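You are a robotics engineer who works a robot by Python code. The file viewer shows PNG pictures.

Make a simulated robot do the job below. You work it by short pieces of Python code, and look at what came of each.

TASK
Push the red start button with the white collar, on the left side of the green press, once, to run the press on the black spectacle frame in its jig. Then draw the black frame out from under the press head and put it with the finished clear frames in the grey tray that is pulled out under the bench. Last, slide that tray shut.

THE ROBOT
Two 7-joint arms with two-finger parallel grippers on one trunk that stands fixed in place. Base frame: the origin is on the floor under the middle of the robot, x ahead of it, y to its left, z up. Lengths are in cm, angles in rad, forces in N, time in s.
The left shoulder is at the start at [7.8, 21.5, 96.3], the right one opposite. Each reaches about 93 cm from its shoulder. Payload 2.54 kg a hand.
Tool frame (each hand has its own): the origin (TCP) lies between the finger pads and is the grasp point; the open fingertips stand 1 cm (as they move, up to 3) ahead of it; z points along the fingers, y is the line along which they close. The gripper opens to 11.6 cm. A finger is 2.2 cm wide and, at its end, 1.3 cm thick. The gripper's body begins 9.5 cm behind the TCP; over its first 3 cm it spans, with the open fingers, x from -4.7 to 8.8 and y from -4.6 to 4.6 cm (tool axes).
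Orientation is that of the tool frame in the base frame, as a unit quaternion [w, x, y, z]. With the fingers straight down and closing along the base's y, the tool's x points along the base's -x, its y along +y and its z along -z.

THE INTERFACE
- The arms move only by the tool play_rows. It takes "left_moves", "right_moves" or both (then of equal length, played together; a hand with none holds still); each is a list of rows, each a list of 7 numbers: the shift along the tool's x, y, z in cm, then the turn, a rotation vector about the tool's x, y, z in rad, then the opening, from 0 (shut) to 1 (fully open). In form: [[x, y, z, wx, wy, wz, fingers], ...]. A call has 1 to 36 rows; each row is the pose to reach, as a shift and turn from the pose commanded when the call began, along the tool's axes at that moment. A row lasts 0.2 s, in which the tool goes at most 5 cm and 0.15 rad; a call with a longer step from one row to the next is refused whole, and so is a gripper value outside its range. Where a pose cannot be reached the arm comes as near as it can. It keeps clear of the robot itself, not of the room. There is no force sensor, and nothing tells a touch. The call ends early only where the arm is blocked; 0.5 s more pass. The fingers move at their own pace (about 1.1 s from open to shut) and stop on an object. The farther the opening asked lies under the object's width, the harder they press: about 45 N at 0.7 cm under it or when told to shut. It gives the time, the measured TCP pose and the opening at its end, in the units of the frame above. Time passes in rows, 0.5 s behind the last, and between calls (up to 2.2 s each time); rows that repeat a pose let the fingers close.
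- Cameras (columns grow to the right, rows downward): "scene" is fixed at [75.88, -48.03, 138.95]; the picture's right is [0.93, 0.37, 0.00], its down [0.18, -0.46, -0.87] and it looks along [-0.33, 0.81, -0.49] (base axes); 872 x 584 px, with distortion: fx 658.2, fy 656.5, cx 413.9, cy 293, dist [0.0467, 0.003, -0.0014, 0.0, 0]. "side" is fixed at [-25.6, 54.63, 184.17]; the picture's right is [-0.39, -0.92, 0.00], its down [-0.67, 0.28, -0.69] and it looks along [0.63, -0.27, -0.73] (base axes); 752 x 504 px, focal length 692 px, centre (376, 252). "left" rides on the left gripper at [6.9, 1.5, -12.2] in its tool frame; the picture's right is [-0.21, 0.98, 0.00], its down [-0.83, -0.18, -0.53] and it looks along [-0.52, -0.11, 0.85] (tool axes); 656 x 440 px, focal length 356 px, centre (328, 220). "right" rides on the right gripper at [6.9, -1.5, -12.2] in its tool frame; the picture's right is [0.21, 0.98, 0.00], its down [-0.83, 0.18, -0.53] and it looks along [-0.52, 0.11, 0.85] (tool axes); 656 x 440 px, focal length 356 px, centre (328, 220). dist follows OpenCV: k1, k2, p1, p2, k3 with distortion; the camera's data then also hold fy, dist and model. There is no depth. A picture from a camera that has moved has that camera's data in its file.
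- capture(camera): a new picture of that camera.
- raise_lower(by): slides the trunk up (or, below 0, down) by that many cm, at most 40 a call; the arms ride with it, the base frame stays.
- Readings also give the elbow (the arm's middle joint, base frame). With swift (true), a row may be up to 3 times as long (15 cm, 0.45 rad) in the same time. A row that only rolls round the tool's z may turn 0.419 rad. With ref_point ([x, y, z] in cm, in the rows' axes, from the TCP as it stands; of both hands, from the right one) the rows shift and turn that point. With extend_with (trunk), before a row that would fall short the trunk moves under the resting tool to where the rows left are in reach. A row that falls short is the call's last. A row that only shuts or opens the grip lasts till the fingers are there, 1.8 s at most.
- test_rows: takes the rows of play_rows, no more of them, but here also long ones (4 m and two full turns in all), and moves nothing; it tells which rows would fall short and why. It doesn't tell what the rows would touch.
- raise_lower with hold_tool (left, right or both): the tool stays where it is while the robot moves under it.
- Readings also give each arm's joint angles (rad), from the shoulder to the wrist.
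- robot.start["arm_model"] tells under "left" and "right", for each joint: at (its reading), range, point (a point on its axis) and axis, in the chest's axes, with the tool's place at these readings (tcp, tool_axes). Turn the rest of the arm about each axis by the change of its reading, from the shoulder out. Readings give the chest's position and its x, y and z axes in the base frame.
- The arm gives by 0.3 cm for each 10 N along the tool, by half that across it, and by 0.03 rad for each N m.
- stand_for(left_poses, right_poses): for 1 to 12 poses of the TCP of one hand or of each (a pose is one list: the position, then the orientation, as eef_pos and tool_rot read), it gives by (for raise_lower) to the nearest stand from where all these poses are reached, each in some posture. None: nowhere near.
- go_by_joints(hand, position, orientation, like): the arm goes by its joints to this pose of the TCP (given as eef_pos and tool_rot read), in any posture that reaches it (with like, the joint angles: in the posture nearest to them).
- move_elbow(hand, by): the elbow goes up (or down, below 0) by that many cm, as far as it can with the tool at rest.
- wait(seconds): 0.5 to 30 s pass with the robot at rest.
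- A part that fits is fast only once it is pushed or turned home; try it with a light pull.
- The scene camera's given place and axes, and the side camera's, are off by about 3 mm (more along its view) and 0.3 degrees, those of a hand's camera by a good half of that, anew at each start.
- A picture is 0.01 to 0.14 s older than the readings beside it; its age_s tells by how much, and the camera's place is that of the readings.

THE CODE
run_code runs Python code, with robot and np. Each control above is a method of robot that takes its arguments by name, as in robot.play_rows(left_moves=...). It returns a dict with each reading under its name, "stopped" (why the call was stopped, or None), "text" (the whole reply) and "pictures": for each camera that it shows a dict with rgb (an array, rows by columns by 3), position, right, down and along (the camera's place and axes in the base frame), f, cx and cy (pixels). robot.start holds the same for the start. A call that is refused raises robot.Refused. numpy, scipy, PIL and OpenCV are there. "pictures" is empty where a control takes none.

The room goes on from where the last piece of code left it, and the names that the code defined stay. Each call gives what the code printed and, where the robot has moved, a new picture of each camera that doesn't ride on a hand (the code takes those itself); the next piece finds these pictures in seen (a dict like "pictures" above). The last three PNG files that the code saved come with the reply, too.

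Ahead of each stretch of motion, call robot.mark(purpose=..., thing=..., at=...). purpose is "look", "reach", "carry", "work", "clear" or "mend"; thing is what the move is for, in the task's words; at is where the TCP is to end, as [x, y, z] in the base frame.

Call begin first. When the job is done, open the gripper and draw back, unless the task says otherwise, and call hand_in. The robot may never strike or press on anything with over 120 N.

Request:
begin()

```text
The code runs in /workdir/runs/start0.
time_s: 0.0
left_eef_pos: [20.06, 26.61, 115.04]
left_tool_rot: [0.0, 0.0, 1.0, 0.0]
left_gripper_width: 11.61
left_joint angles: [0.569, 2.56, 0.339, 1.868, -0.29, 2.011, -2.651]
left_elbow: [-6.19, 40.11, 122.41]
right_eef_pos: [33.42, 0.3, 110.39]
right_tool_rot: [0.0, -0.001, 1.0, 0.0]
right_gripper_width: 11.6
right_joint angles: [2.283, 0.309, -1.239, 1.625, -0.789, 1.983, -1.534]
right_elbow: [33.08, -30.29, 118.92]
trunk travel left (down, up): [-20.0, 8.9]
chest position: [4.74, -0.0, 96.45]
chest axes: [[1.0, 0.0004, 0.0], [-0.0004, 1.0, 0.0], [0.0, 0.0, 1.0]]
at 0 s; pictures: scene, side
```

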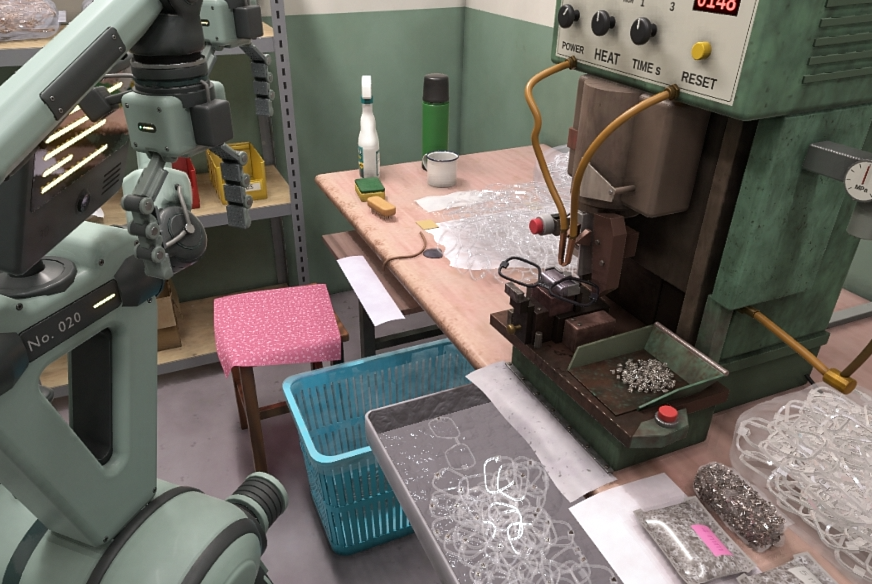

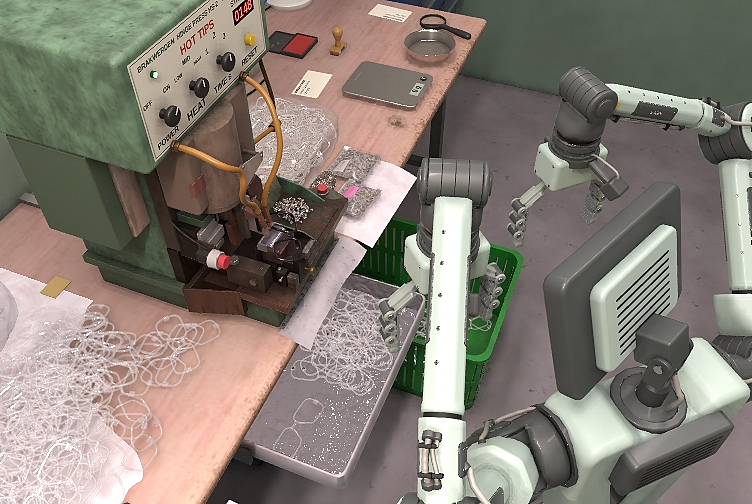

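```python
from PIL import Image
import cv2, json
print(robot.start.keys())
P=robot.start['pictures']
for k,v in P.items():
    print(k,{a:b for a,b in v.items() if a!='rgb'})
print(robot.start['arm_model'])
print(robot.start['text'])
def crop(rgb,box,s,name):
    x0,y0,x1,y1=box
    im=cv2.resize(np.ascontiguousarray(rgb[y0:y1,x0:x1]),None,fx=s,fy=s,interpolation=cv2.INTER_CUBIC)
    Image.fromarray(im).save(name)
crop(P['scene']['rgb'],(470,170,700,390),4.5,'a.png')
crop(P['side']['rgb'],(170,170,370,350),5,'b.png')
```

```text
dict_keys(['stopped', 'text', 'time_s', 'left_eef_pos', 'left_tool_rot', 'left_gripper_width', 'left_joint angles', 'left_elbow', 'right_eef_pos', 'right_tool_rot', 'right_gripper_width', 'right_joint angles', 'right_elbow', 'trunk travel left (down, up)', 'chest position', 'chest axes', 'pictures', 'arm_model'])
scene {'position': array([ 75.88, -48.03, 138.95]), 'right': array([0.9276, 0.3735, 0.    ]), 'down': array([ 0.1837, -0.4561, -0.8708]), 'along': array([-0.3252,  0.8077, -0.4917]), 'f': 658.2, 'cx': 413.9, 'cy': 293.0, 'fy': 656.5, 'dist': array([ 0.0467,  0.003 , -0.0014,  0.    ,  0.    ]), 'model': 'radial', 'age_s': 0.062}
right {'position': array([ 26.54,  -1.33, 122.6 ]), 'right': array([-2.179e-01,  9.759e-01, -9.000e-04]), 'down': array([0.8255, 0.1848, 0.5333]), 'along': array([ 0.5206,  0.1155, -0.846 ]), 'f': 355.7, 'cx': 328.0, 'cy': 220.0, 'age_s': 0.05}
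left {'position': array([ 13.15,  28.05, 127.4 ]), 'right': array([ 2.137e-01,  9.770e-01, -5.000e-04]), 'down': array([ 0.8257, -0.1803,  0.5345]), 'along': array([ 0.5221, -0.1147, -0.8451]), 'f': 355.7, 'cx': 328.0, 'cy': 220.0, 'age_s': 0.039}
side {'position': array([-25.6 ,  54.63, 184.17]), 'right': array([-0.3889, -0.9213,  0.    ]), 'down': array([-0.669 ,  0.2824, -0.6875]), 'along': array([ 0.6334, -0.2674, -0.7262]), 'f': 692.4, 'cx': 376.0, 'cy': 252.0, 'age_s': 0.052}
{'left': {'at': [0.56828, 2.56005, 0.33877, 1.86733, -0.2892, 2.00992, -2.65063], 'range': [[-1.15192, 2.96706], [-0.40143, 2.56563], [-2.56563, 2.56563], [0.03491, 2.51327], [-2.86234, 2.86234], [-2.00713, 2.00713], [-3.00197, 3.00197]], 'point': [[3.0, 15.06, 0.0], [3.0, 21.5, 0.0], [-1.72, 27.27, 7.39], [-11.35, 40.17, 25.97], [-3.12, 36.42, 32.35], [15.32, 26.57, 42.22], [15.33, 26.57, 36.72]], 'axis': [[0.0, -1.0, 0.0], [0.8428, 0.0, 0.5382], [0.4497, -0.5493, -0.7043], [0.5589, 0.7881, -0.2578], [-0.7977, 0.4261, -0.4268], [0.4711, 0.8821, 0.0001], [-0.0017, 0.0008, 1.0]], 'slides': [False, False, False, False, False, False, False], 'tcp': [15.36, 26.55, 18.72], 'tool_axes': [[-1.0, -0.0003, -0.0017], [-0.0003, 1.0, -0.0008], [0.0017, -0.0008, -1.0]]}, 'right': {'at': [2.28376, 0.30892, -1.23883, 1.62455, -0.78941, 1.98322, -1.53432], 'range': [[-1.15192, 2.96706], [-0.40143, 2.56563], [-2.56563, 2.56563], [0.03491, 2.51327], [-2.86234, 2.86234], [-2.00713, 2.00713], [-3.00197, 3.00197]], 'point': [[3.0, -15.06, 0.0], [3.0, -21.5, 0.0], [10.57, -24.69, 6.54], [28.23, -30.34, 22.68], [29.3, -20.89, 28.32], [28.51, 0.28, 37.58], [28.51, 0.28, 32.08]], 'axis': [[0.0, -1.0, 0.0], [0.654, 0.0, -0.7565], [0.7207, -0.3041, 0.623], [-0.6933, -0.3104, 0.6504], [-0.0343, 0.9157, 0.4004], [-0.9993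, -0.0373, -0.0002], [0.0003, -0.0004, -1.0]], 'slides': [False, False, False, False, False, False, False], 'tcp': [28.51, 0.27, 14.08], 'tool_axes': [[-1.0, -0.0009, -0.0003], [-0.0009, 1.0, -0.0004], [0.0003, -0.0004, -1.0]]}}
time_s: 0.0
left_eef_pos: [20.06, 26.61, 115.04]
left_tool_rot: [0.0, 0.0, 1.0, 0.0]
left_gripper_width: 11.61
left_joint angles: [0.569, 2.56, 0.339, 1.868, -0.29, 2.011, -2.651]
left_elbow: [-6.19, 40.11, 122.41]
right_eef_pos: [33.42, 0.3, 110.39]
right_tool_rot: [0.0, -0.001, 1.0, 0.0]
right_gripper_width: 11.6
right_joint angles: [2.283, 0.309, -1.239, 1.625, -0.789, 1.983, -1.534]
right_elbow: [33.08, -30.29, 118.92]
trunk travel left (down, up): [-20.0, 8.9]
chest position: [4.74, -0.0, 96.45]
chest axes: [[1.0, 0.0004, 0.0], [-0.0004, 1.0, 0.0], [0.0, 0.0, 1.0]]
at 0 s; pictures: a.png, b.png
```

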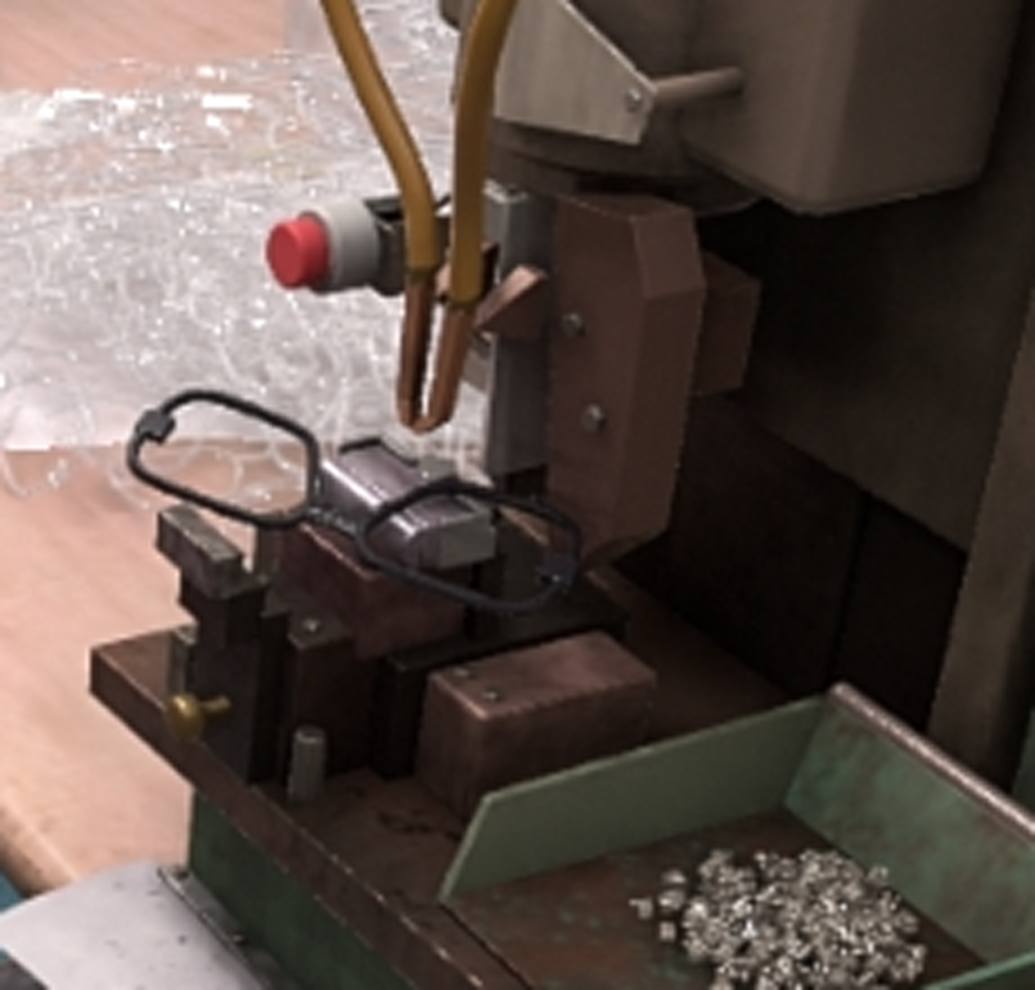

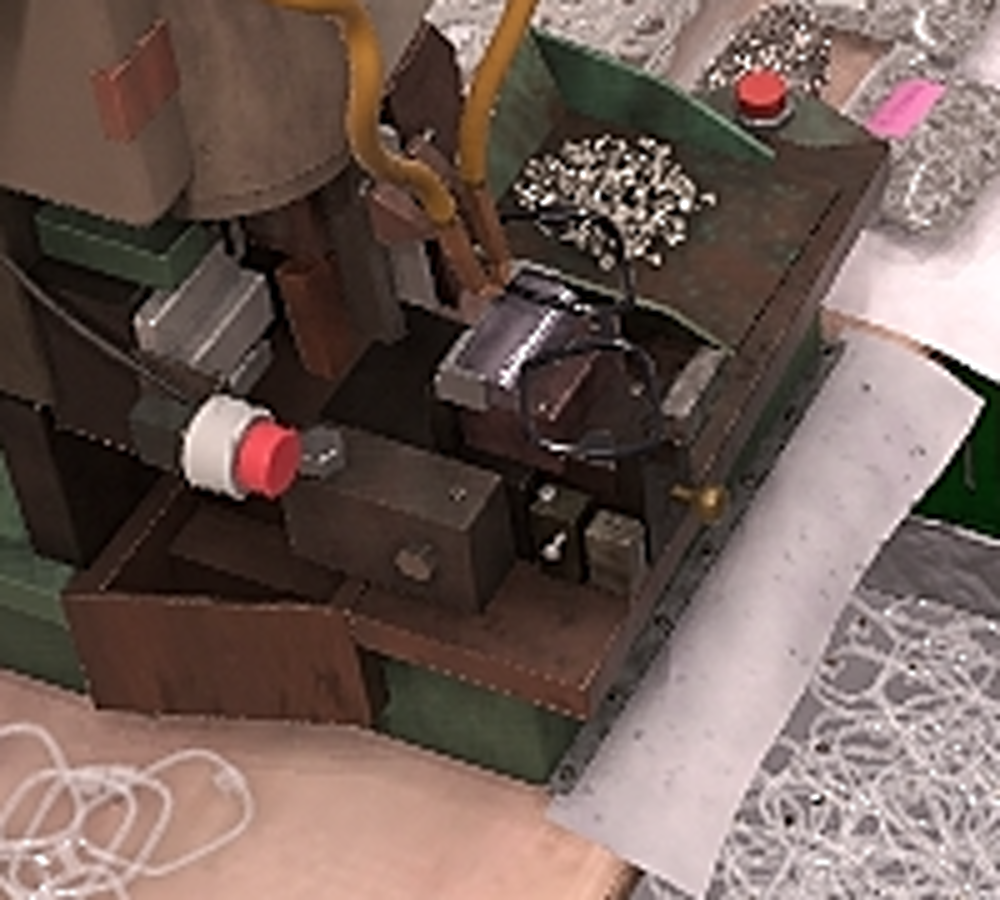

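```python
def ray(c,u,v):
    fx=c['f'];fy=c.get('fy',fx)
    if 'dist' in c and c['dist'] is not None:
        K=np.array([[fx,0,c['cx']],[0,fy,c['cy']],[0,0,1]])
        x,y=cv2.undistortPoints(np.array([[[u,v]]],float),K,np.array(c['dist'],float))[0,0]
    else:
        x=(u-c['cx'])/fx;y=(v-c['cy'])/fy
    d=np.array(c['right'])*x+np.array(c['down'])*y+np.array(c['along'])
    return np.array(c['position'],float),d/np.linalg.norm(d)
def tri(*obs):
    A=np.zeros((3,3));b=np.zeros(3);R=[]
    for c,u,v in obs:
        o,d=ray(c,u,v);M=np.eye(3)-np.outer(d,d);A+=M;b+=M@o;R.append((o,M))
    p=np.linalg.solve(A,b)
    return p.round(2),[round(float(np.linalg.norm(M@(p-o))),2) for o,M in R]
def proj(c,p):
    q=np.array(p,float)-c['position']
    x,y,z=q@c['right'],q@c['down'],q@c['along']
    x/=z;y/=z
    if 'dist' in c and c['dist'] is not None:
        k1,k2,p1,p2,k3=c['dist'];r=x*x+y*y;s=1+k1*r+k2*r*r+k3*r**3
        x,y=x*s+2*p1*x*y+p2*(r+2*x*x),y*s+p1*(r+2*y*y)+2*p2*x*y
    return np.array([c['cx']+c['f']*x,c['cy']+c.get('fy',c['f'])*y])
def onz(c,u,v,z):
    o,d=ray(c,u,v);return (o+d*(z-o[2])/d[2]).round(2)
S=P['scene'];D=P['side']
def sa(x,y): return (S,470+(x+.5)/4.5-.5,170+(y+.5)/4.5-.5)
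def sb(x,y): return (D,170+(x+.5)/5-.5,170+(y+.5)/5-.5)
print('btn',tri(sa(287,254),sb(282,461)))
print('tip',tri(sa(420,427),sb(497,290)))
print('brass',tri(sa(184,714),sb(709,501)))
print('btn2',tri((S,667,411),sb(762,88)))
print('plate corner',tri(sa(92,652),sb(588,690)))
print('reset',tri((S,699,49),(D,252,40)))
crop(P['left']['rgb'],(0,0,656,440),1.6,'a.png')
crop(P['right']['rgb'],(0,0,656,440),1.6,'b.png')
```

```text
btn (array([57.79, 47.08, 97.41]), [0.08, 0.08])
tip (array([64.24, 37.72, 96.23]), [0.01, 0.01])
brass (array([58.88, 31.98, 87.66]), [0.15, 0.15])
btn2 (array([80.93, 21.99, 86.92]), [0.14, 0.14])
plate corner (array([54.03, 38.55, 85.17]), [0.12, 0.12])
reset (array([ 76.09,  33.48, 126.44]), [0.03, 0.03])
at 0 s; pictures: a.png, b.png
```

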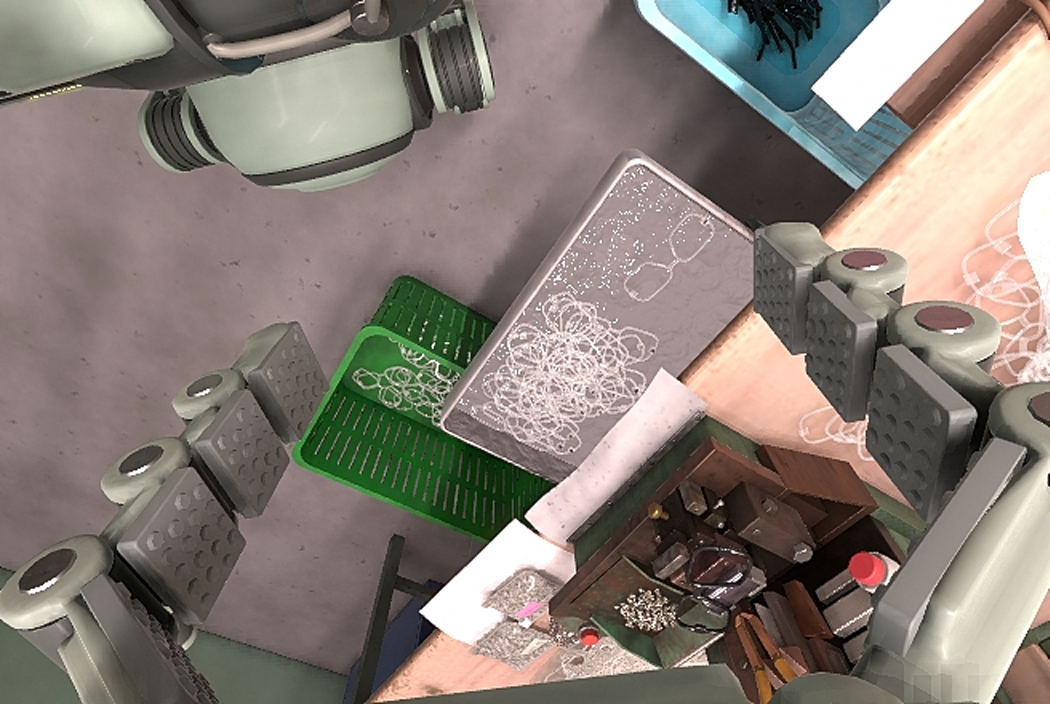

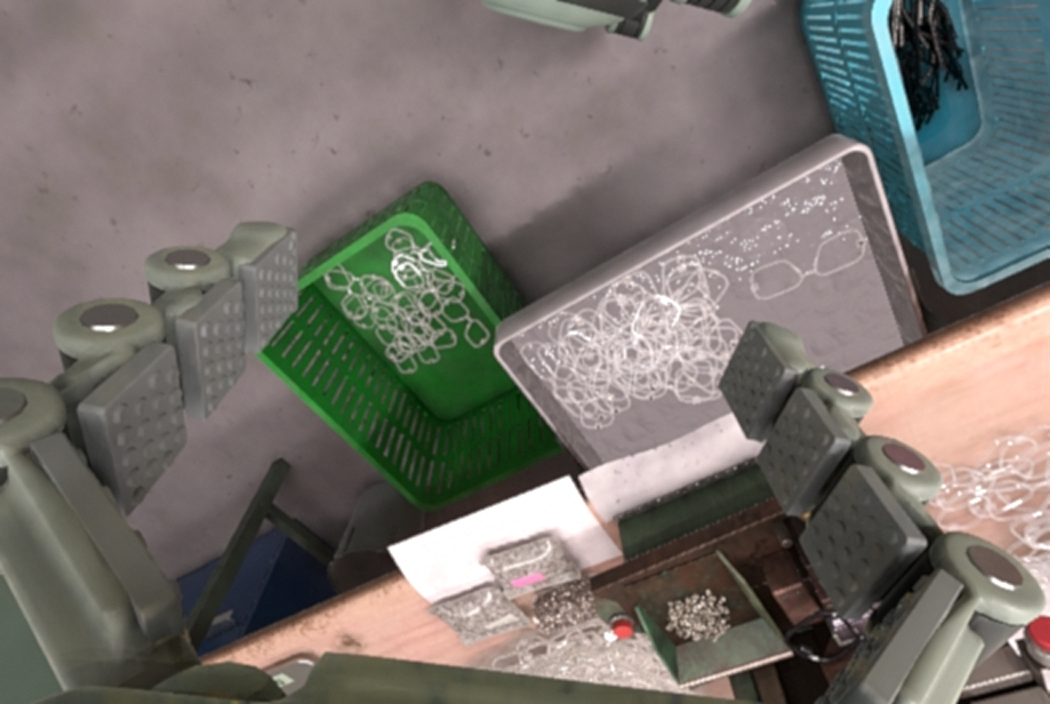

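```python
L0=P['left'];R0=P['right']
def la(x,y): return (L0,(x+.5)/1.6-.5,(y+.5)/1.6-.5)
def ra(x,y): return (R0,(x+.5)/1.6-.5,(y+.5)/1.6-.5)
print('btn',tri(sa(287,254),sb(282,461),la(864,570)))
print('btn2',tri((S,667,411),sb(762,88),la(590,636),ra(624,630)))
print('tray FL',tri(la(632,152),ra(862,146),(S,366,414),(D,341,482)))
print('tray FR',tri(la(441,424),ra(497,345)))
print('brass',tri(sa(184,714),sb(709,501),la(655,511)))
crop(L0['rgb'],(380,280,570,440),5.5,'a.png')
crop(S['rgb'],(490,240,610,340),8,'b.png')
crop(D['rgb'],(245,200,325,280),12,'c.png')
```

```text
btn (array([57.91, 46.83, 97.49]), [0.12, 0.29, 0.31])
btn2 (array([80.88, 21.76, 86.76]), [0.17, 0.38, 0.37, 0.13])
tray FL (array([31.65, 37.5 , 58.25]), [0.66, 0.61, 0.47, 0.51])
tray FR (array([65.03,  3.47, 59.56]), [0.01, 0.01])
brass (array([58.91, 31.7 , 87.69]), [0.1, 0.36, 0.34])
at 0 s; pictures: a.png, b.png, c.png
```

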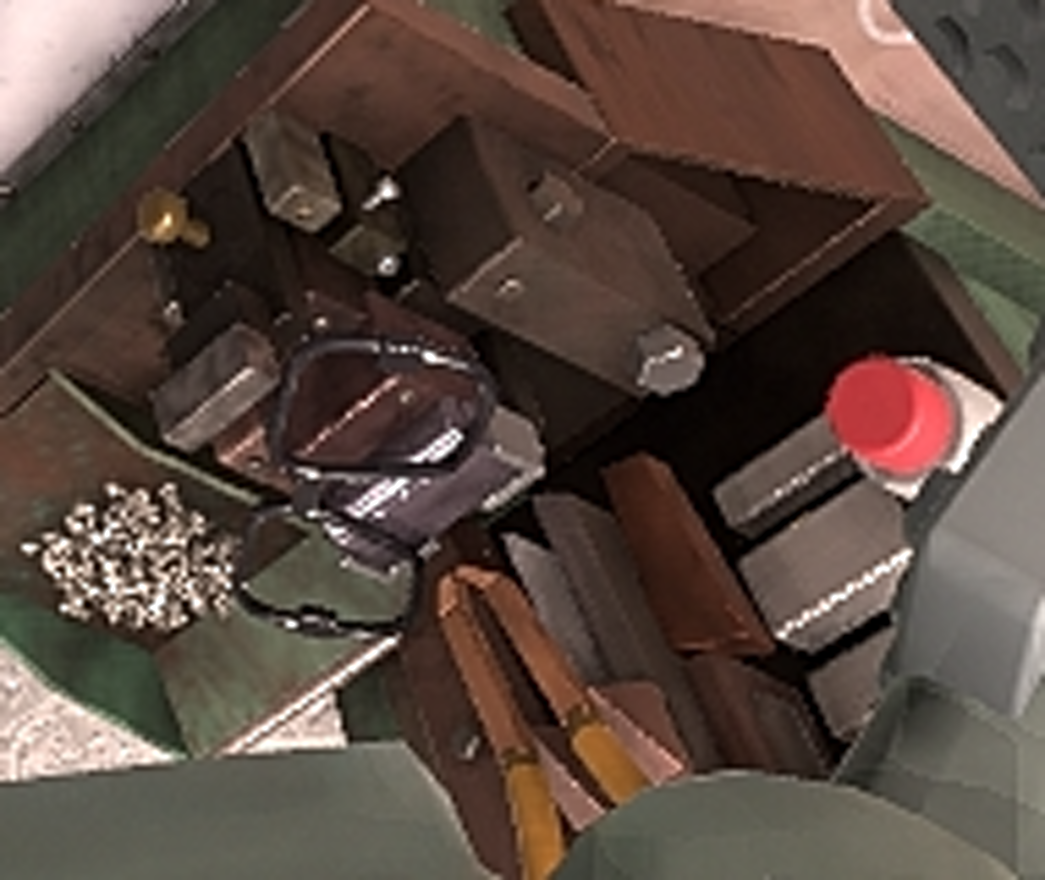

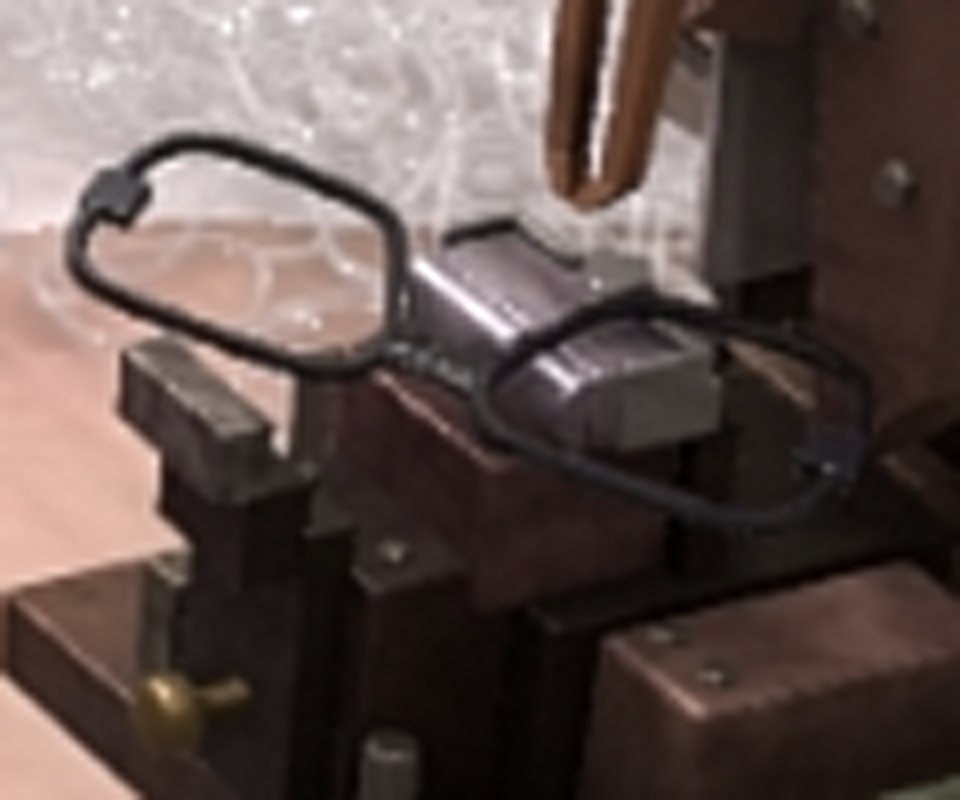

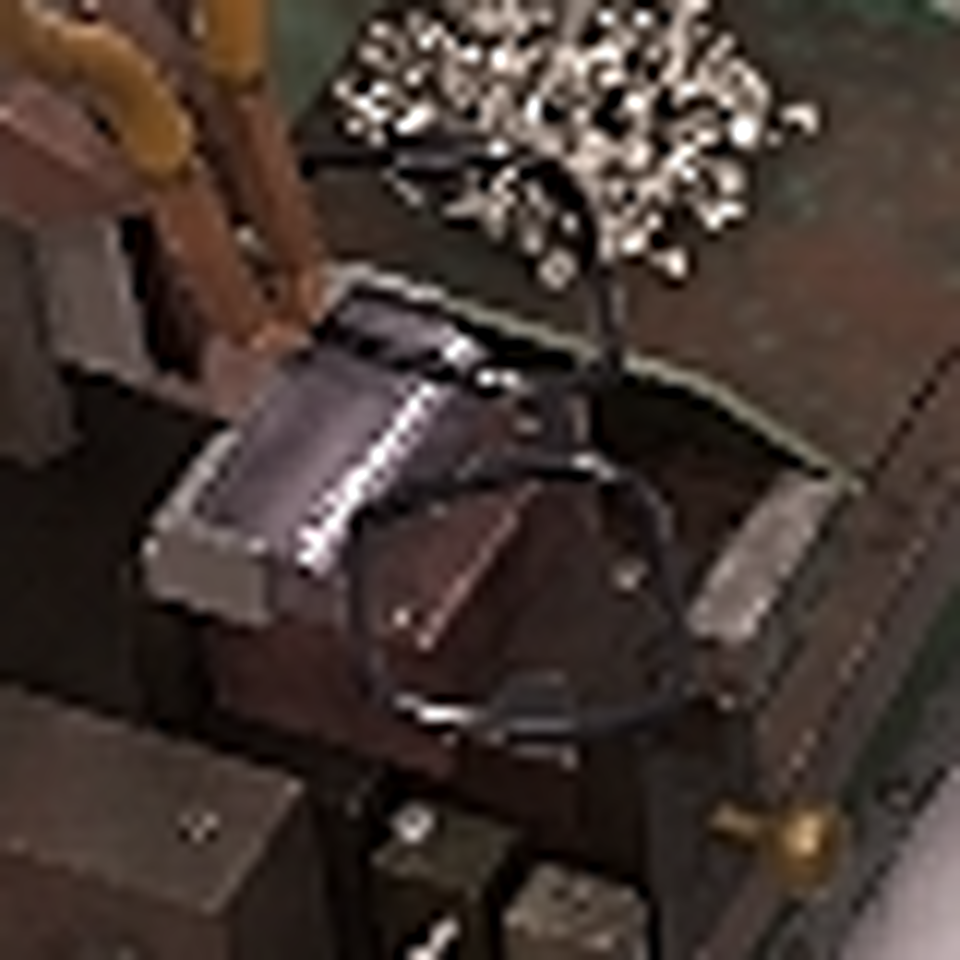

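```python
def mk(c,x0,y0,s): return lambda x,y:(c,x0+(x+.5)/s-.5,y0+(y+.5)/s-.5)
l1=mk(L0,380,280,5.5); s1=mk(S,490,240,8); d1=mk(D,245,200,12)
print('lugL',tri(s1(115,195),d1(535,700),l1(325,355)), tri(s1(115,195),d1(535,700)))
print('lugR',tri(s1(835,455),d1(430,170),l1(315,618)), tri(s1(835,455),l1(315,618)))
print('bridge',tri(s1(435,365),d1(570,420),l1(305,490)))
print('anvil corner Lback',tri(s1(515,225),d1(185,510),l1(520,455)))
print('plate FL top',tri(sa(92,652),sb(588,690),l1(365,3)))
print('stop top L front',tri(s1(125,355),d1(745,638),l1(238,325)))
print('stop top R front',tri(s1(220,440),d1(835,490),l1(153,395)))
print('plate FR',tri((S,631,437),sb(888,143),la(552,607)))
print('green base FL bottom',tri(sb(545,782),la(706,417)))
```

```text
lugL (array([56.3 , 35.47, 95.4 ]), [0.45, 1.05, 1.27]) (array([56.15, 36.48, 95.5 ]), [0.16, 0.16])
lugR (array([69.42, 33.92, 93.96]), [0.13, 0.28, 0.33]) (array([69.39, 33.65, 94.1 ]), [0.15, 0.15])
bridge (array([62.59, 33.81, 94.46]), [0.07, 0.23, 0.25])
anvil corner Lback (array([62.84, 39.69, 94.37]), [0.16, 0.38, 0.44])
plate FL top (array([54.09, 38.32, 85.19]), [0.1, 0.28, 0.27])
stop top L front (array([57.23, 32.78, 93.84]), [0.29, 0.51, 0.75])
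stop top R front (array([59.58, 30.42, 93.85]), [0.28, 0.58, 0.79])
plate FR (array([77.36, 17.63, 84.86]), [0.16, 0.41, 0.53])
green base FL bottom (array([59.01, 39.85, 74.63]), [0.11, 0.11])
at 0 s; pictures: none, as the robot has not moved
```

```python
crop(S['rgb'],(500,30,760,290),4,'a.png')
crop(D['rgb'],(130,50,330,290),4.5,'b.png')
crop(D['rgb'],(220,220,450,504),3.6,'c.png')
```

```text
at 0 s; pictures: a.png, b.png, c.png
```

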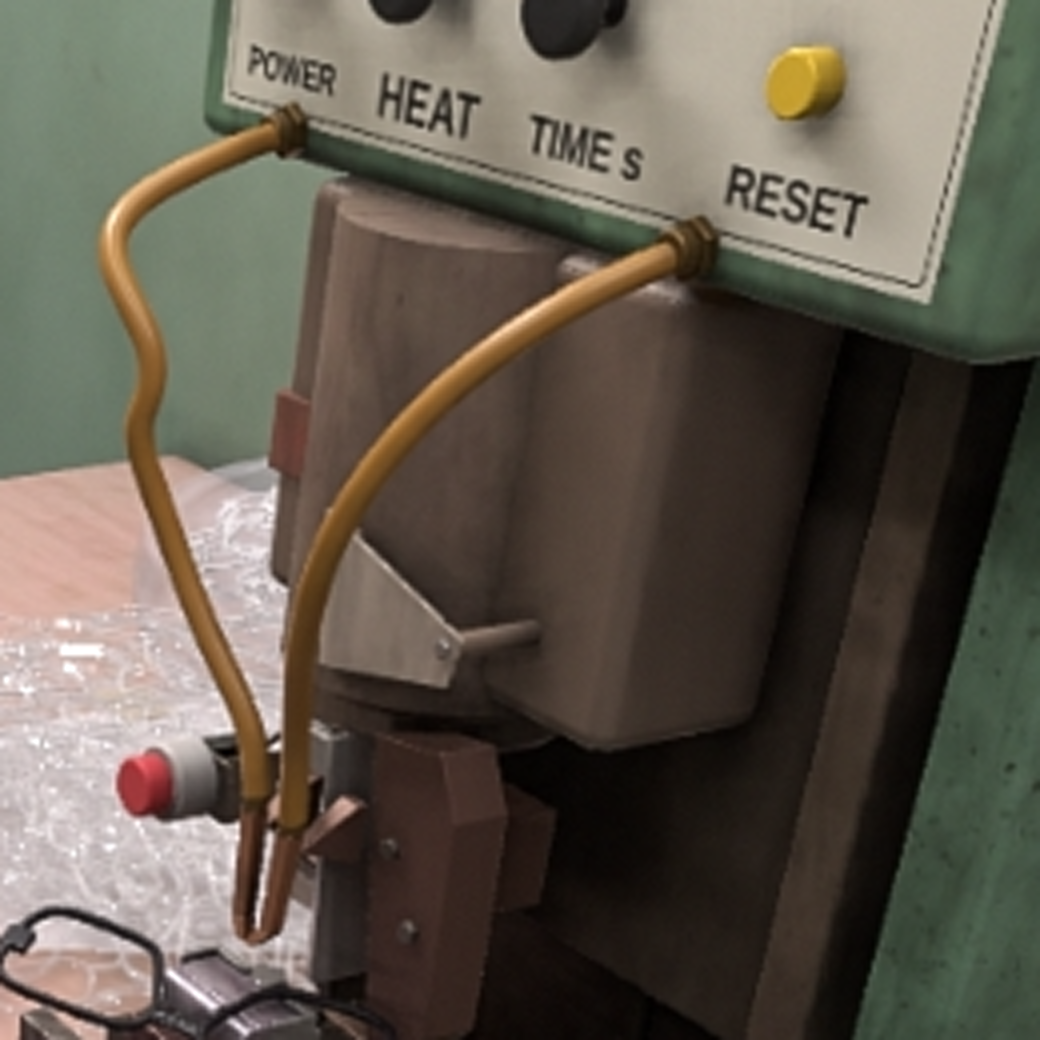

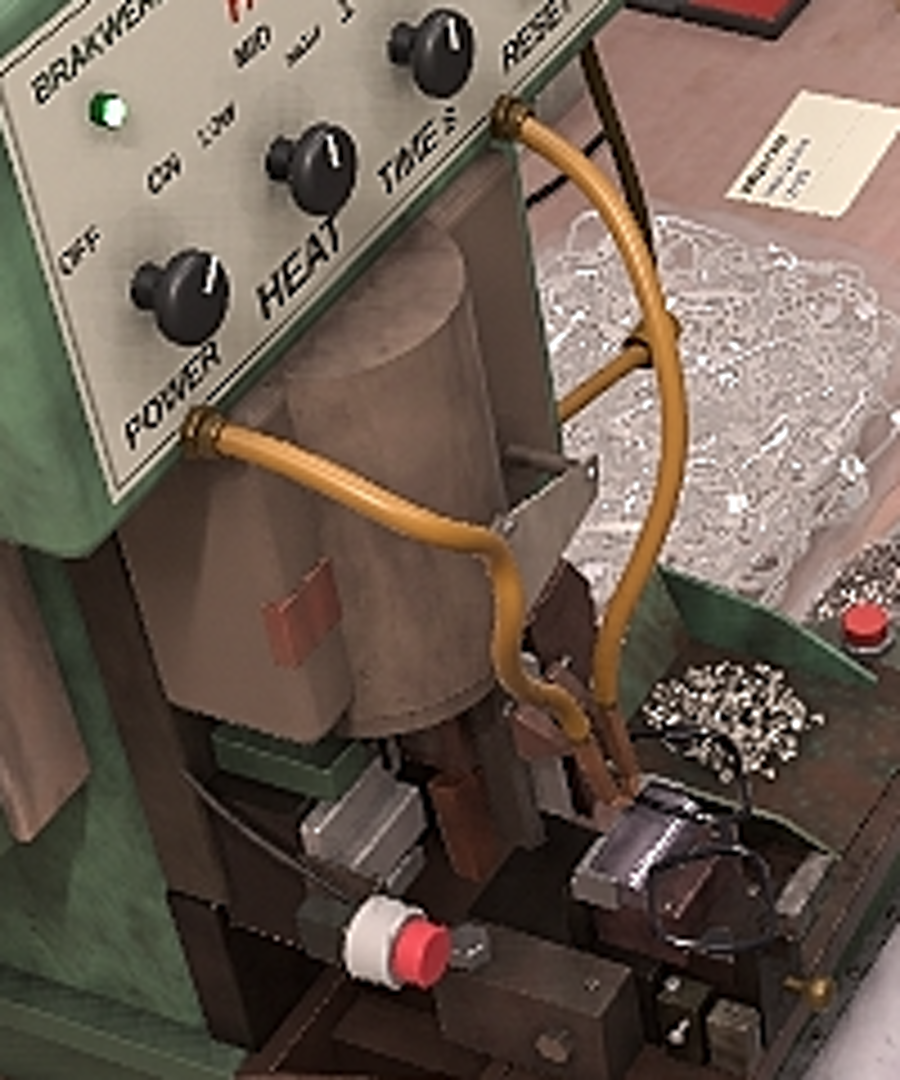

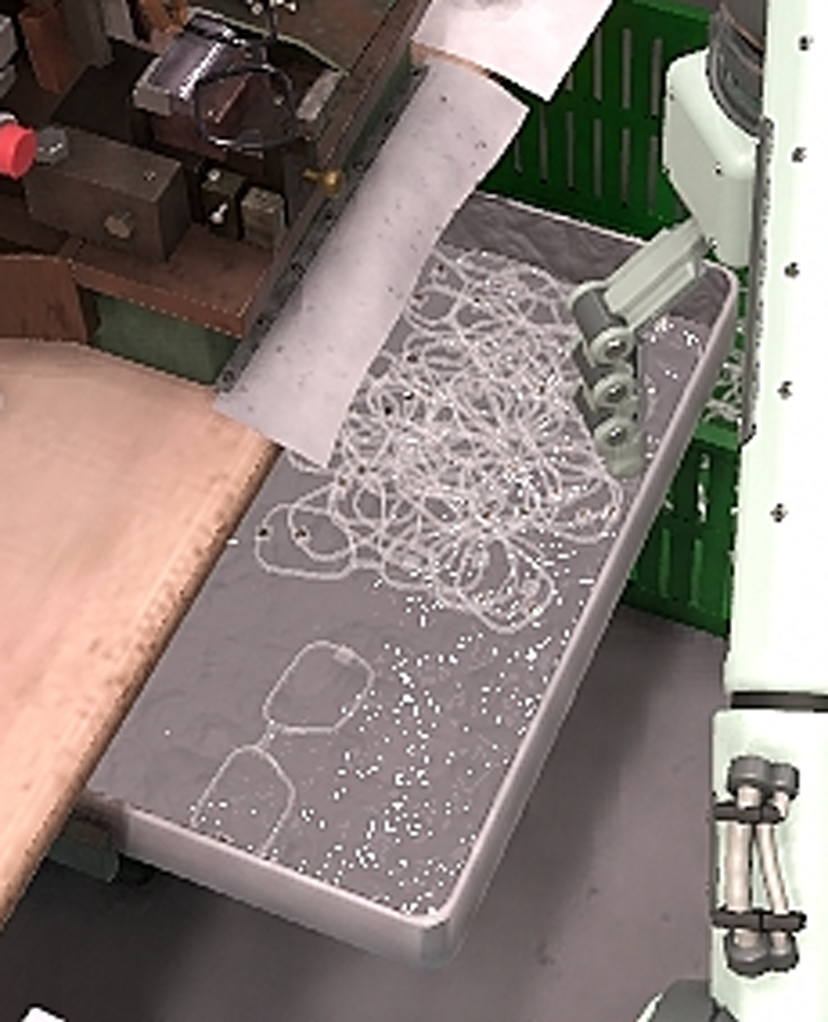

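```python
s2=mk(S,500,30,4); d2=mk(D,130,50,4.5); d3=mk(D,220,220,3.6)
pts={}
pts['hoseL']=tri(s2(285,130),d2(208,435))
pts['hoseR']=tri(s2(685,250),d2(513,120))
pts['panelBL']=tri(s2(225,102),d2(115,503))
pts['hoseL bend']=tri(s2(115,250),d2(480,540))
pts['hoseL low']=tri(s2(257,797),d2(577,738))
pts['hoseR low']=tri(s2(293,822),d2(605,705))
pts['btn']=tri(s2(134,785),d2(432,955),l1(871,402))
for k,v in pts.items(): print(k,v)
print('panel BR', onz(S,*s2(930,302)[1:],pts['panelBL'][0][2]))
# line directions
def ang(a,b): return np.degrees(np.arctan2(b[1]-a[1],b[0]-a[0]))
print(ang(pts['hoseL'][0],pts['hoseR'][0]), ang(pts['panelBL'][0],onz(S,*s2(930,302)[1:],pts['panelBL'][0][2])))
for z in (74.6,):
    a=onz(S,318,181,z);b=onz(S,478,368,z);print(a,b,ang(a,b))
    a=onz(D,205,502,z);b=onz(D,297,345,z);c=onz(D,405,163,z);d=onz(D,484,25,z);print(a,b,c,d,ang(a,d))
```

```text
hoseL (array([ 60.06,  50.17, 121.41]), [0.01, 0.01])
hoseR (array([ 74.16,  36.09, 121.36]), [0.08, 0.08])
panelBL (array([ 57.28,  53.58, 121.68]), [0.07, 0.07])
hoseL bend (array([ 55.81,  42.91, 118.27]), [0.31, 0.31])
hoseL low (array([ 63.52,  39.42, 100.96]), [0.01, 0.01])
hoseR low (array([ 65.04,  37.87, 100.88]), [0.04, 0.04])
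btn (array([57.84, 46.85, 97.35]), [0.16, 0.33, 0.38])
panel BR [ 80.42  29.97 121.68]
-44.95933586238966 -45.57600233510702
[-16.11 107.59  74.6 ] [52.59 38.18 74.6 ] -45.29454525446736
[29.26 61.61 74.6 ] [53.1  37.98 74.6 ] [95.18 -4.17 74.6 ] [147.69 -55.57  74.6 ] -44.696027110726035
at 0 s; pictures: none, as the robot has not moved
```

```python
U=np.array([1,-1,0])/2**.5;N=np.array([1,1,0])/2**.5;Z=np.array([0,0,1.])
def W(u,n,z): return U*u+N*n+Z*z
def B(p): p=np.array(p,float);return np.array([p@U,p@N,p[2]]).round(2)
def projv(c,Pw):
    q=Pw-np.array(c['position'])
    x,y,z=q@np.array(c['right']),q@np.array(c['down']),q@np.array(c['along'])
    x=x/z;y=y/z
    if 'dist' in c and c['dist'] is not None:
        k1,k2,p1,p2,k3=c['dist'];r=x*x+y*y;s=1+k1*r+k2*r*r+k3*r**3
        x,y=x*s+2*p1*x*y+p2*(r+2*x*x),y*s+p1*(r+2*y*y)+2*p2*x*y
    return c['cx']+c['f']*x,c['cy']+c.get('fy',c['f'])*y
def top(c,u0,u1,n0,n1,z,s,step=2,gamma=1.0):
    uu,nn=np.meshgrid(np.arange(u0,u1,1/s),np.arange(n1,n0,-1/s))
    Pw=uu[...,None]*U+nn[...,None]*N+z*Z
    x,y=projv(c,Pw)
    im=cv2.remap(np.ascontiguousarray(c['rgb']),x.astype('f4'),y.astype('f4'),cv2.INTER_CUBIC)
    im=(255*(im/255.)**gamma).astype('u1')
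    for u in np.arange(np.ceil(u0/step)*step,u1,step):
        for n in np.arange(np.ceil(n0/step)*step,n1,step):
            cv2.circle(im,(int((u-u0)*s),int((n1-n)*s)),1,(0,255,255),-1)
        cv2.putText(im,'%g'%u,(int((u-u0)*s)-6,12),0,0.4,(255,255,0),1)
    for n in np.arange(np.ceil(n0/step)*step,n1,step):
        cv2.putText(im,'%g'%n,(0,int((n1-n)*s)+4),0,0.4,(255,255,0),1)
    return im
ims=[top(c,10,30,60,78,95,25,gamma=.7) for c in (S,D,L0,R0)]
Image.fromarray(np.vstack([np.hstack(ims[:2]),np.hstack(ims[2:])])).save('a.png')
ims=[top(c,-12,52,40,80,59,8,step=5) for c in (S,D,L0,R0)]
Image.fromarray(np.vstack([np.hstack(ims[:2]),np.hstack(ims[2:])])).save('b.png')
```

```text
at 0 s; pictures: a.png, b.png
```

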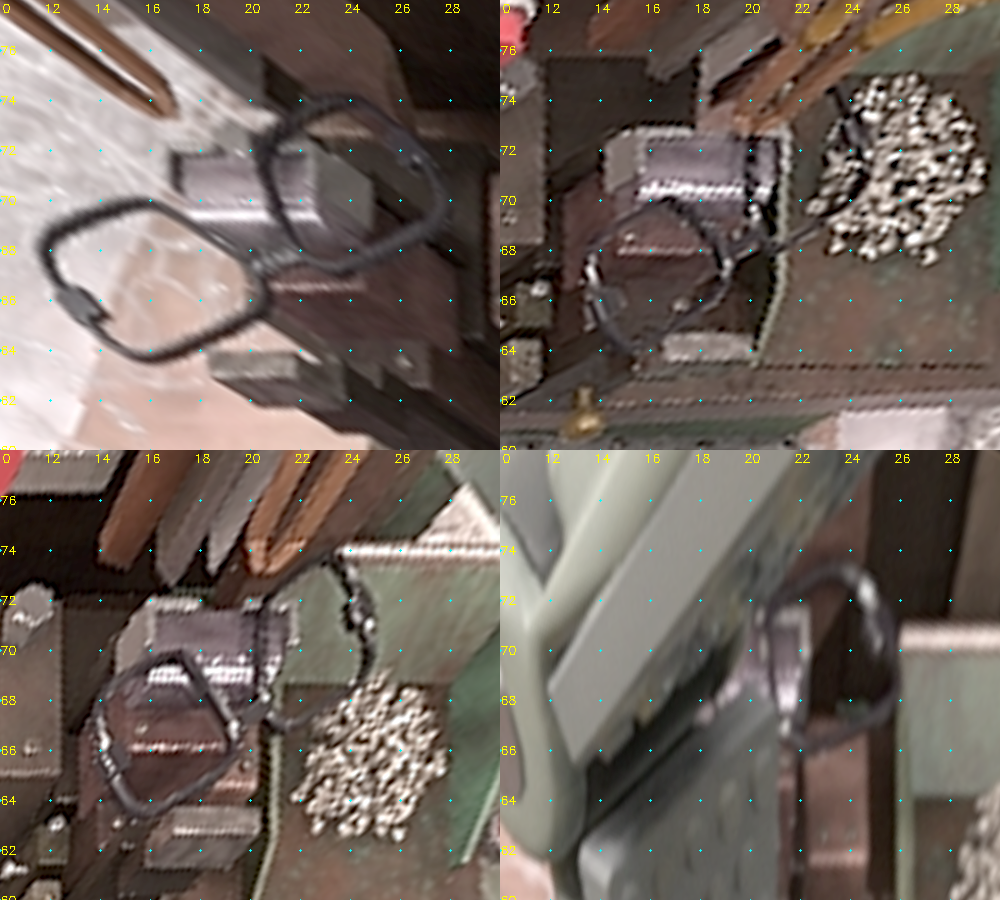

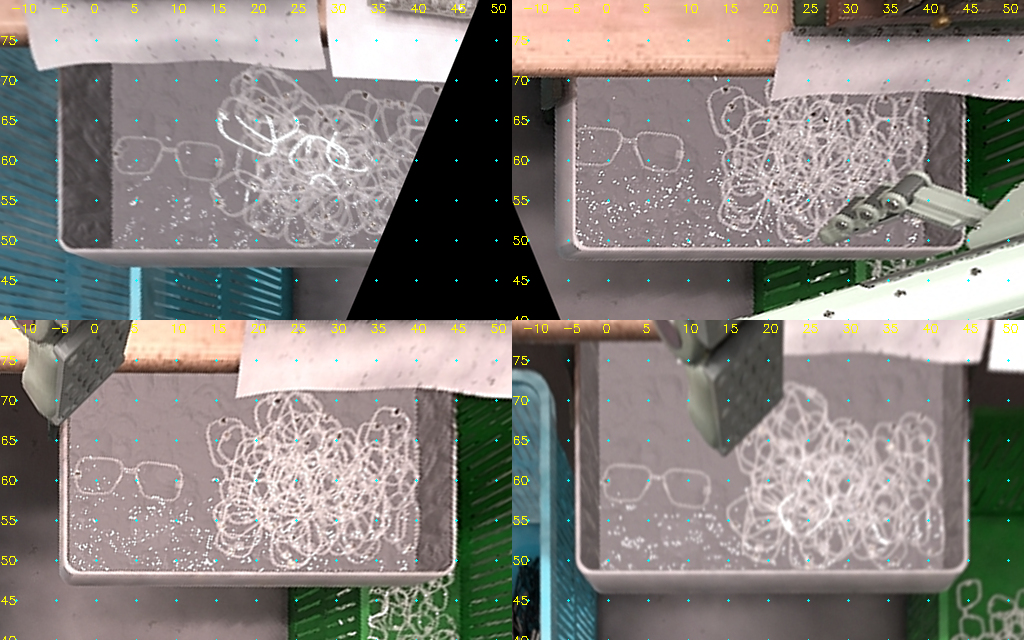

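```python
from scipy.spatial.transform import Rotation as Rot, Slerp
from scipy.optimize import least_squares
AM=robot.start['arm_model']
def fk(q,hand='left',chest=None):
    m=AM[hand];R=np.eye(3);t=np.zeros(3);pts=[]
    for i in range(7):
        p=np.array(m['point'][i]);a=np.array(m['axis'][i]);a=a/np.linalg.norm(a)
        pts.append(R@p+t)
        Ri=Rot.from_rotvec(a*(q[i]-m['at'][i])).as_matrix()
        t=R@(p-Ri@p)+t;R=R@Ri
    c=np.array(robot.start['chest position'] if chest is None else chest)
    return R@np.array(m['tcp'])+t+c,R@np.array(m['tool_axes']).T,np.array(pts)+c
def q2R(q): return Rot.from_quat([q[1],q[2],q[3],q[0]]).as_matrix()
def R2q(R): x,y,z,w=Rot.from_matrix(R).as_quat();return [float(w),float(x),float(y),float(z)]
def ori(head,pitch,roll=0):
    # head: deg from +u towards +n ; pitch: deg down; roll 0 = camera below
    h=np.radians(head);p=np.radians(pitch)
    f=U*np.cos(h)+N*np.sin(h)
    z=f*np.cos(p)-Z*np.sin(p);x=-f*np.sin(p)-Z*np.cos(p);y=np.cross(z,x)
    return np.column_stack([x,y,z])@Rot.from_rotvec([0,0,np.radians(roll)]).as_matrix()
def ik(p,R,q0,hand='left',chest=None):
    lo,hi=np.array(AM[hand]['range']).T
    q0=np.clip(q0,lo+1e-3,hi-1e-3)
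    def f(q):
        a,b,_=fk(q,hand,chest)
        return np.r_[a-p,20*Rot.from_matrix(b@R.T).as_rotvec(),0.1*(q-q0),0.03*((q-(lo+hi)/2)/((hi-lo)/2))**3]
    r=least_squares(f,q0,bounds=(lo,hi))
    return r.x,np.linalg.norm(r.fun[:6])
def follow(p0,R0_,p1,R1,q,n=15,chest=None):
    sl=Slerp([0,1],Rot.from_matrix([R0_,R1]));e=0
    for s in np.linspace(0,1,n+1)[1:]:
        q,er=ik(p0+(p1-p0)*s,sl(s).as_matrix(),q,chest=chest);e=max(e,er)
    return q,e
q0=np.array(robot.start['left_joint angles']);p0=np.array(robot.start['left_eef_pos']);Rs=q2R(robot.start['left_tool_rot'])
for roll in (0,180):
    print('roll',roll)
    seq=[(W(7.7,62,100),ori(90,20,roll)),(W(7.7,72,98),ori(90,20,roll)),(W(7.7,62,100),ori(90,20,roll)),(W(14,66,96),ori(33,55,roll)),(W(10,55,97),ori(33,55,roll)),(W(5,55,56),ori(5,60,roll)),(W(20,44,58),ori(90,35,roll)),(W(20,66,58),ori(90,30,roll))]
    q=q0;p=p0;R=Rs
    for p1,R1 in seq:
        q,e=follow(p,R,p1,R1,q);p,R=p1,R1
        print(B(p1),q.round(2),round(e,2),'elbow',B(fk(q)[2][3]))
```

```text
roll 0
[  7.7  62.  100. ] [-0.09  2.4   0.33  2.41 -2.08  1.46 -1.11] 0.0 elbow [-23.2   40.03 122.39]
[ 7.7 72.  98. ] [-0.25  2.2   0.3   2.18 -2.32  1.38 -1.27] 0.0 elbow [-24.42  45.43 116.45]
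[  7.7  62.  100. ] [-0.17  2.26  0.45  2.41 -2.13  1.59 -1.18] 0.0 elbow [-24.46  43.39 118.72]
[14. 66. 96.] [-0.22  1.97  0.5   1.87 -1.28  1.1  -2.85] 0.0 elbow [-28.79  46.63 110.31]
[10. 55. 97.] [ 0.09  1.77  0.5   2.21 -1.35  1.37 -2.6 ] 0.0 elbow [-33.14  45.56 104.32]
[ 5. 55. 56.] [-0.74  1.94 -0.17  2.06 -1.91  0.1  -3.  ] 2.13 elbow [-25.88  50.78 104.32]
[20. 44. 58.] [ 1.39  0.32 -2.23  2.06 -2.48  1.95 -0.38] 2.47 elbow [ 6.85 50.7  89.2 ]
[20. 66. 58.] [ 1.56  0.58 -2.4   1.76 -2.66  1.49 -0.66] 0.0 elbow [-1.35 54.67 94.72]
roll 180
[  7.7  62.  100. ] [-0.29  2.57 -0.11  2.51 -2.86  1.44 -3.  ] 16.3 elbow [-16.14  41.5  123.92]
[ 7.7 72.  98. ] [-0.32  2.57 -0.18  2.33 -2.86  1.24 -3.  ] 16.11 elbow [-15.71  42.09 123.56]
[  7.7  62.  100. ] [-0.29  2.57 -0.11  2.51 -2.86  1.44 -3.  ] 16.3 elbow [-16.14  41.49 123.92]
[14. 66. 96.] [-0.2   2.57 -0.17  1.62 -2.86 -0.87 -3.  ] 22.67 elbow [-17.98  39.8  124.65]
[10. 55. 97.] [ 0.18  2.57 -0.24  2.07 -2.86 -0.7  -3.  ] 23.09 elbow [-25.74  32.18 125.44]
[ 5. 55. 56.] [-1.15  2.57  0.1   2.39 -2.86  1.1  -3.  ] 32.16 elbow [ -3.49  53.64 106.62]
[20. 44. 58.] [-1.15  2.57  0.33  2.45 -2.84  1.2  -3.  ] 30.13 elbow [ -3.09  53.5  106.81]
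[20. 66. 58.] [-1.15  2.57  0.19  2.02 -2.86  1.02 -3.  ] 13.83 elbow [ -3.32  53.59 106.68]
at 0 s; pictures: none, as the robot has not moved
```

```python
C0=np.array(robot.start['chest position'])
def run(seq,q=q0,p=p0,R=Rs):
    for p1,R1,dz in seq:
        q,e=follow(p,R,p1,R1,q,chest=C0+Z*dz);p,R=p1,R1
        print(B(p1),dz,q.round(2),round(e,2),'elbow',B(fk(q,chest=C0+Z*dz)[2][3]))
for mid in (90,-90):
    print('mid',mid);roll=180
    run([(W(2,48,108),ori(70,50,mid),0),(W(7.7,62,100),ori(90,20,roll),0),(W(7.7,72,98),ori(90,20,roll),0),(W(7.7,62,100),ori(90,20,roll),0),(W(14,66,96),ori(33,45,roll),0),(W(10,55,97),ori(33,45,roll),0),(W(7,55,75),ori(15,45,roll),-10),(W(5,55,56),ori(5,45,roll),-20),(W(20,44,58),ori(90,35,roll),-20),(W(20,66,58),ori(90,30,roll),-20)])
roll=0;print('below')
run([(W(7.7,62,100),ori(90,20,roll),0),(W(7.7,72,98),ori(90,20,roll),0),(W(7.7,62,100),ori(90,20,roll),0),(W(14,66,96),ori(33,55,roll),0),(W(10,55,97),ori(33,55,roll),0),(W(7,55,75),ori(15,60,roll),-10),(W(5,55,56),ori(5,65,roll),-20),(W(20,44,58),ori(90,45,roll),-20),(W(20,66,58),ori(90,30,roll),-20)])
```

```text
mid 90
[  2.  48. 108.] 0 [-0.33  2.    1.44  2.35 -1.27  2.01 -3.  ] 5.37 elbow [-27.64  46.53 111.93]
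[  7.7  62.  100. ] 0 [-0.29  2.57 -0.11  2.51 -2.86  1.44 -3.  ] 16.3 elbow [-16.14  41.49 123.92]
[ 7.7 72.  98. ] 0 [-0.32  2.57 -0.18  2.33 -2.86  1.24 -3.  ] 16.11 elbow [-15.71  42.09 123.56]
[  7.7  62.  100. ] 0 [-0.29  2.57 -0.11  2.51 -2.86  1.44 -3.  ] 16.3 elbow [-16.14  41.49 123.92]
[14. 66. 96.] 0 [-0.06  2.57 -0.19  1.91 -2.86 -0.42 -3.  ] 22.91 elbow [-20.88  36.93 125.44]
[10. 55. 97.] 0 [ 0.28  2.57 -0.19  2.47 -2.86  0.07 -3.  ] 23.08 elbow [-27.79  30.02 125.01]
[ 7. 55. 75.] -10 [-0.06  2.57 -0.13  2.51 -2.86  0.32 -3.  ] 28.16 elbow [-20.8   36.87 115.5 ]
[ 5. 55. 56.] -20 [-0.49  2.57 -0.03  2.51 -2.86  0.74 -3.  ] 31.58 elbow [-12.26  45.17 101.4 ]
[20. 44. 58.] -20 [-1.15  2.57  0.96  2.51 -2.13  1.81 -3.  ] 29.62 elbow [-2.37 53.05 87.71]
[20. 66. 58.] -20 [-0.79  2.57  0.12  2.26 -2.86  1.18 -3.  ] 13.46 elbow [-7.24 49.83 95.76]
mid -90
[  2.  48. 108.] 0 [ 0.65  2.5   0.18  2.26 -0.95  1.29 -0.56] 0.0 elbow [-35.36  24.38 120.08]
[  7.7  62.  100. ] 0 [-0.12  2.34  0.38  2.41 -2.1   1.52  2.  ] 0.0 elbow [-23.8   41.52 120.87]
[ 7.7 72.  98. ] 0 [-0.27  2.18  0.33  2.18 -2.33  1.4   1.85] 0.0 elbow [-24.71  45.86 115.69]
[  7.7  62.  100. ] 0 [-0.19  2.24  0.47  2.41 -2.14  1.61  1.94] 0.0 elbow [-24.58  43.86 118.15]
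[14. 66. 96.] 0 [-0.07  1.84  0.38  1.99 -1.45  0.99  0.36] 0.0 elbow [-31.64  46.16 106.42]
[10. 55. 97.] 0 [ 0.25  1.52  0.43  2.32 -1.55  1.44  0.57] 0.0 elbow [-33.07  46.83  95.99]
[ 7. 55. 75.] -10 [-0.16  0.99  0.73  2.34 -1.64  1.55 -0.05] 0.0 elbow [-31.9   40.9   68.33]
[ 5. 55. 56.] -20 [-0.41  0.85  0.75  2.26 -1.62  1.42 -0.46] 0.0 elbow [-34.24  34.64  55.64]
[20. 44. 58.] -20 [ 1.88  0.39 -2.02  2.35 -2.    2.01  2.67] 5.23 elbow [ 4.34 51.39 85.8 ]
[20. 66. 58.] -20 [ 2.    0.76 -2.3   2.04 -2.42  1.6   2.19] 0.0 elbow [-8.56 54.35 86.13]
below
[  7.7  62.  100. ] 0 [-0.09  2.4   0.33  2.41 -2.08  1.46 -1.11] 0.0 elbow [-23.2   40.03 122.39]
[ 7.7 72.  98. ] 0 [-0.25  2.2   0.3   2.18 -2.32  1.38 -1.27] 0.0 elbow [-24.42  45.43 116.45]
[  7.7  62.  100. ] 0 [-0.17  2.26  0.45  2.41 -2.13  1.59 -1.18] 0.0 elbow [-24.46  43.39 118.72]
[14. 66. 96.] 0 [-0.22  1.97  0.5   1.87 -1.28  1.1  -2.85] 0.0 elbow [-28.79  46.63 110.31]
[10. 55. 97.] 0 [ 0.09  1.77  0.5   2.21 -1.35  1.37 -2.6 ] 0.0 elbow [-33.14  45.56 104.32]
[ 7. 55. 75.] -10 [ 0.05  1.27  0.45  2.27 -1.57  1.63 -3.  ] 0.61 elbow [-31.94  46.08  76.96]
[ 5. 55. 56.] -20 [-1.15  1.47  1.22  2.34 -1.68  1.27 -3.  ] 4.07 elbow [-35.35  44.57  75.15]
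[20. 44. 58.] -20 [-1.15  2.57  1.14  2.38 -1.92  1.78 -0.62] 1.96 elbow [-2.29 52.91 88.04]
[20. 66. 58.] -20 [-1.02  2.48  0.67  2.04 -2.34  1.5  -0.85] 1.11 elbow [-6.45 52.85 89.98]
at 0 s; pictures: none, as the robot has not moved
```

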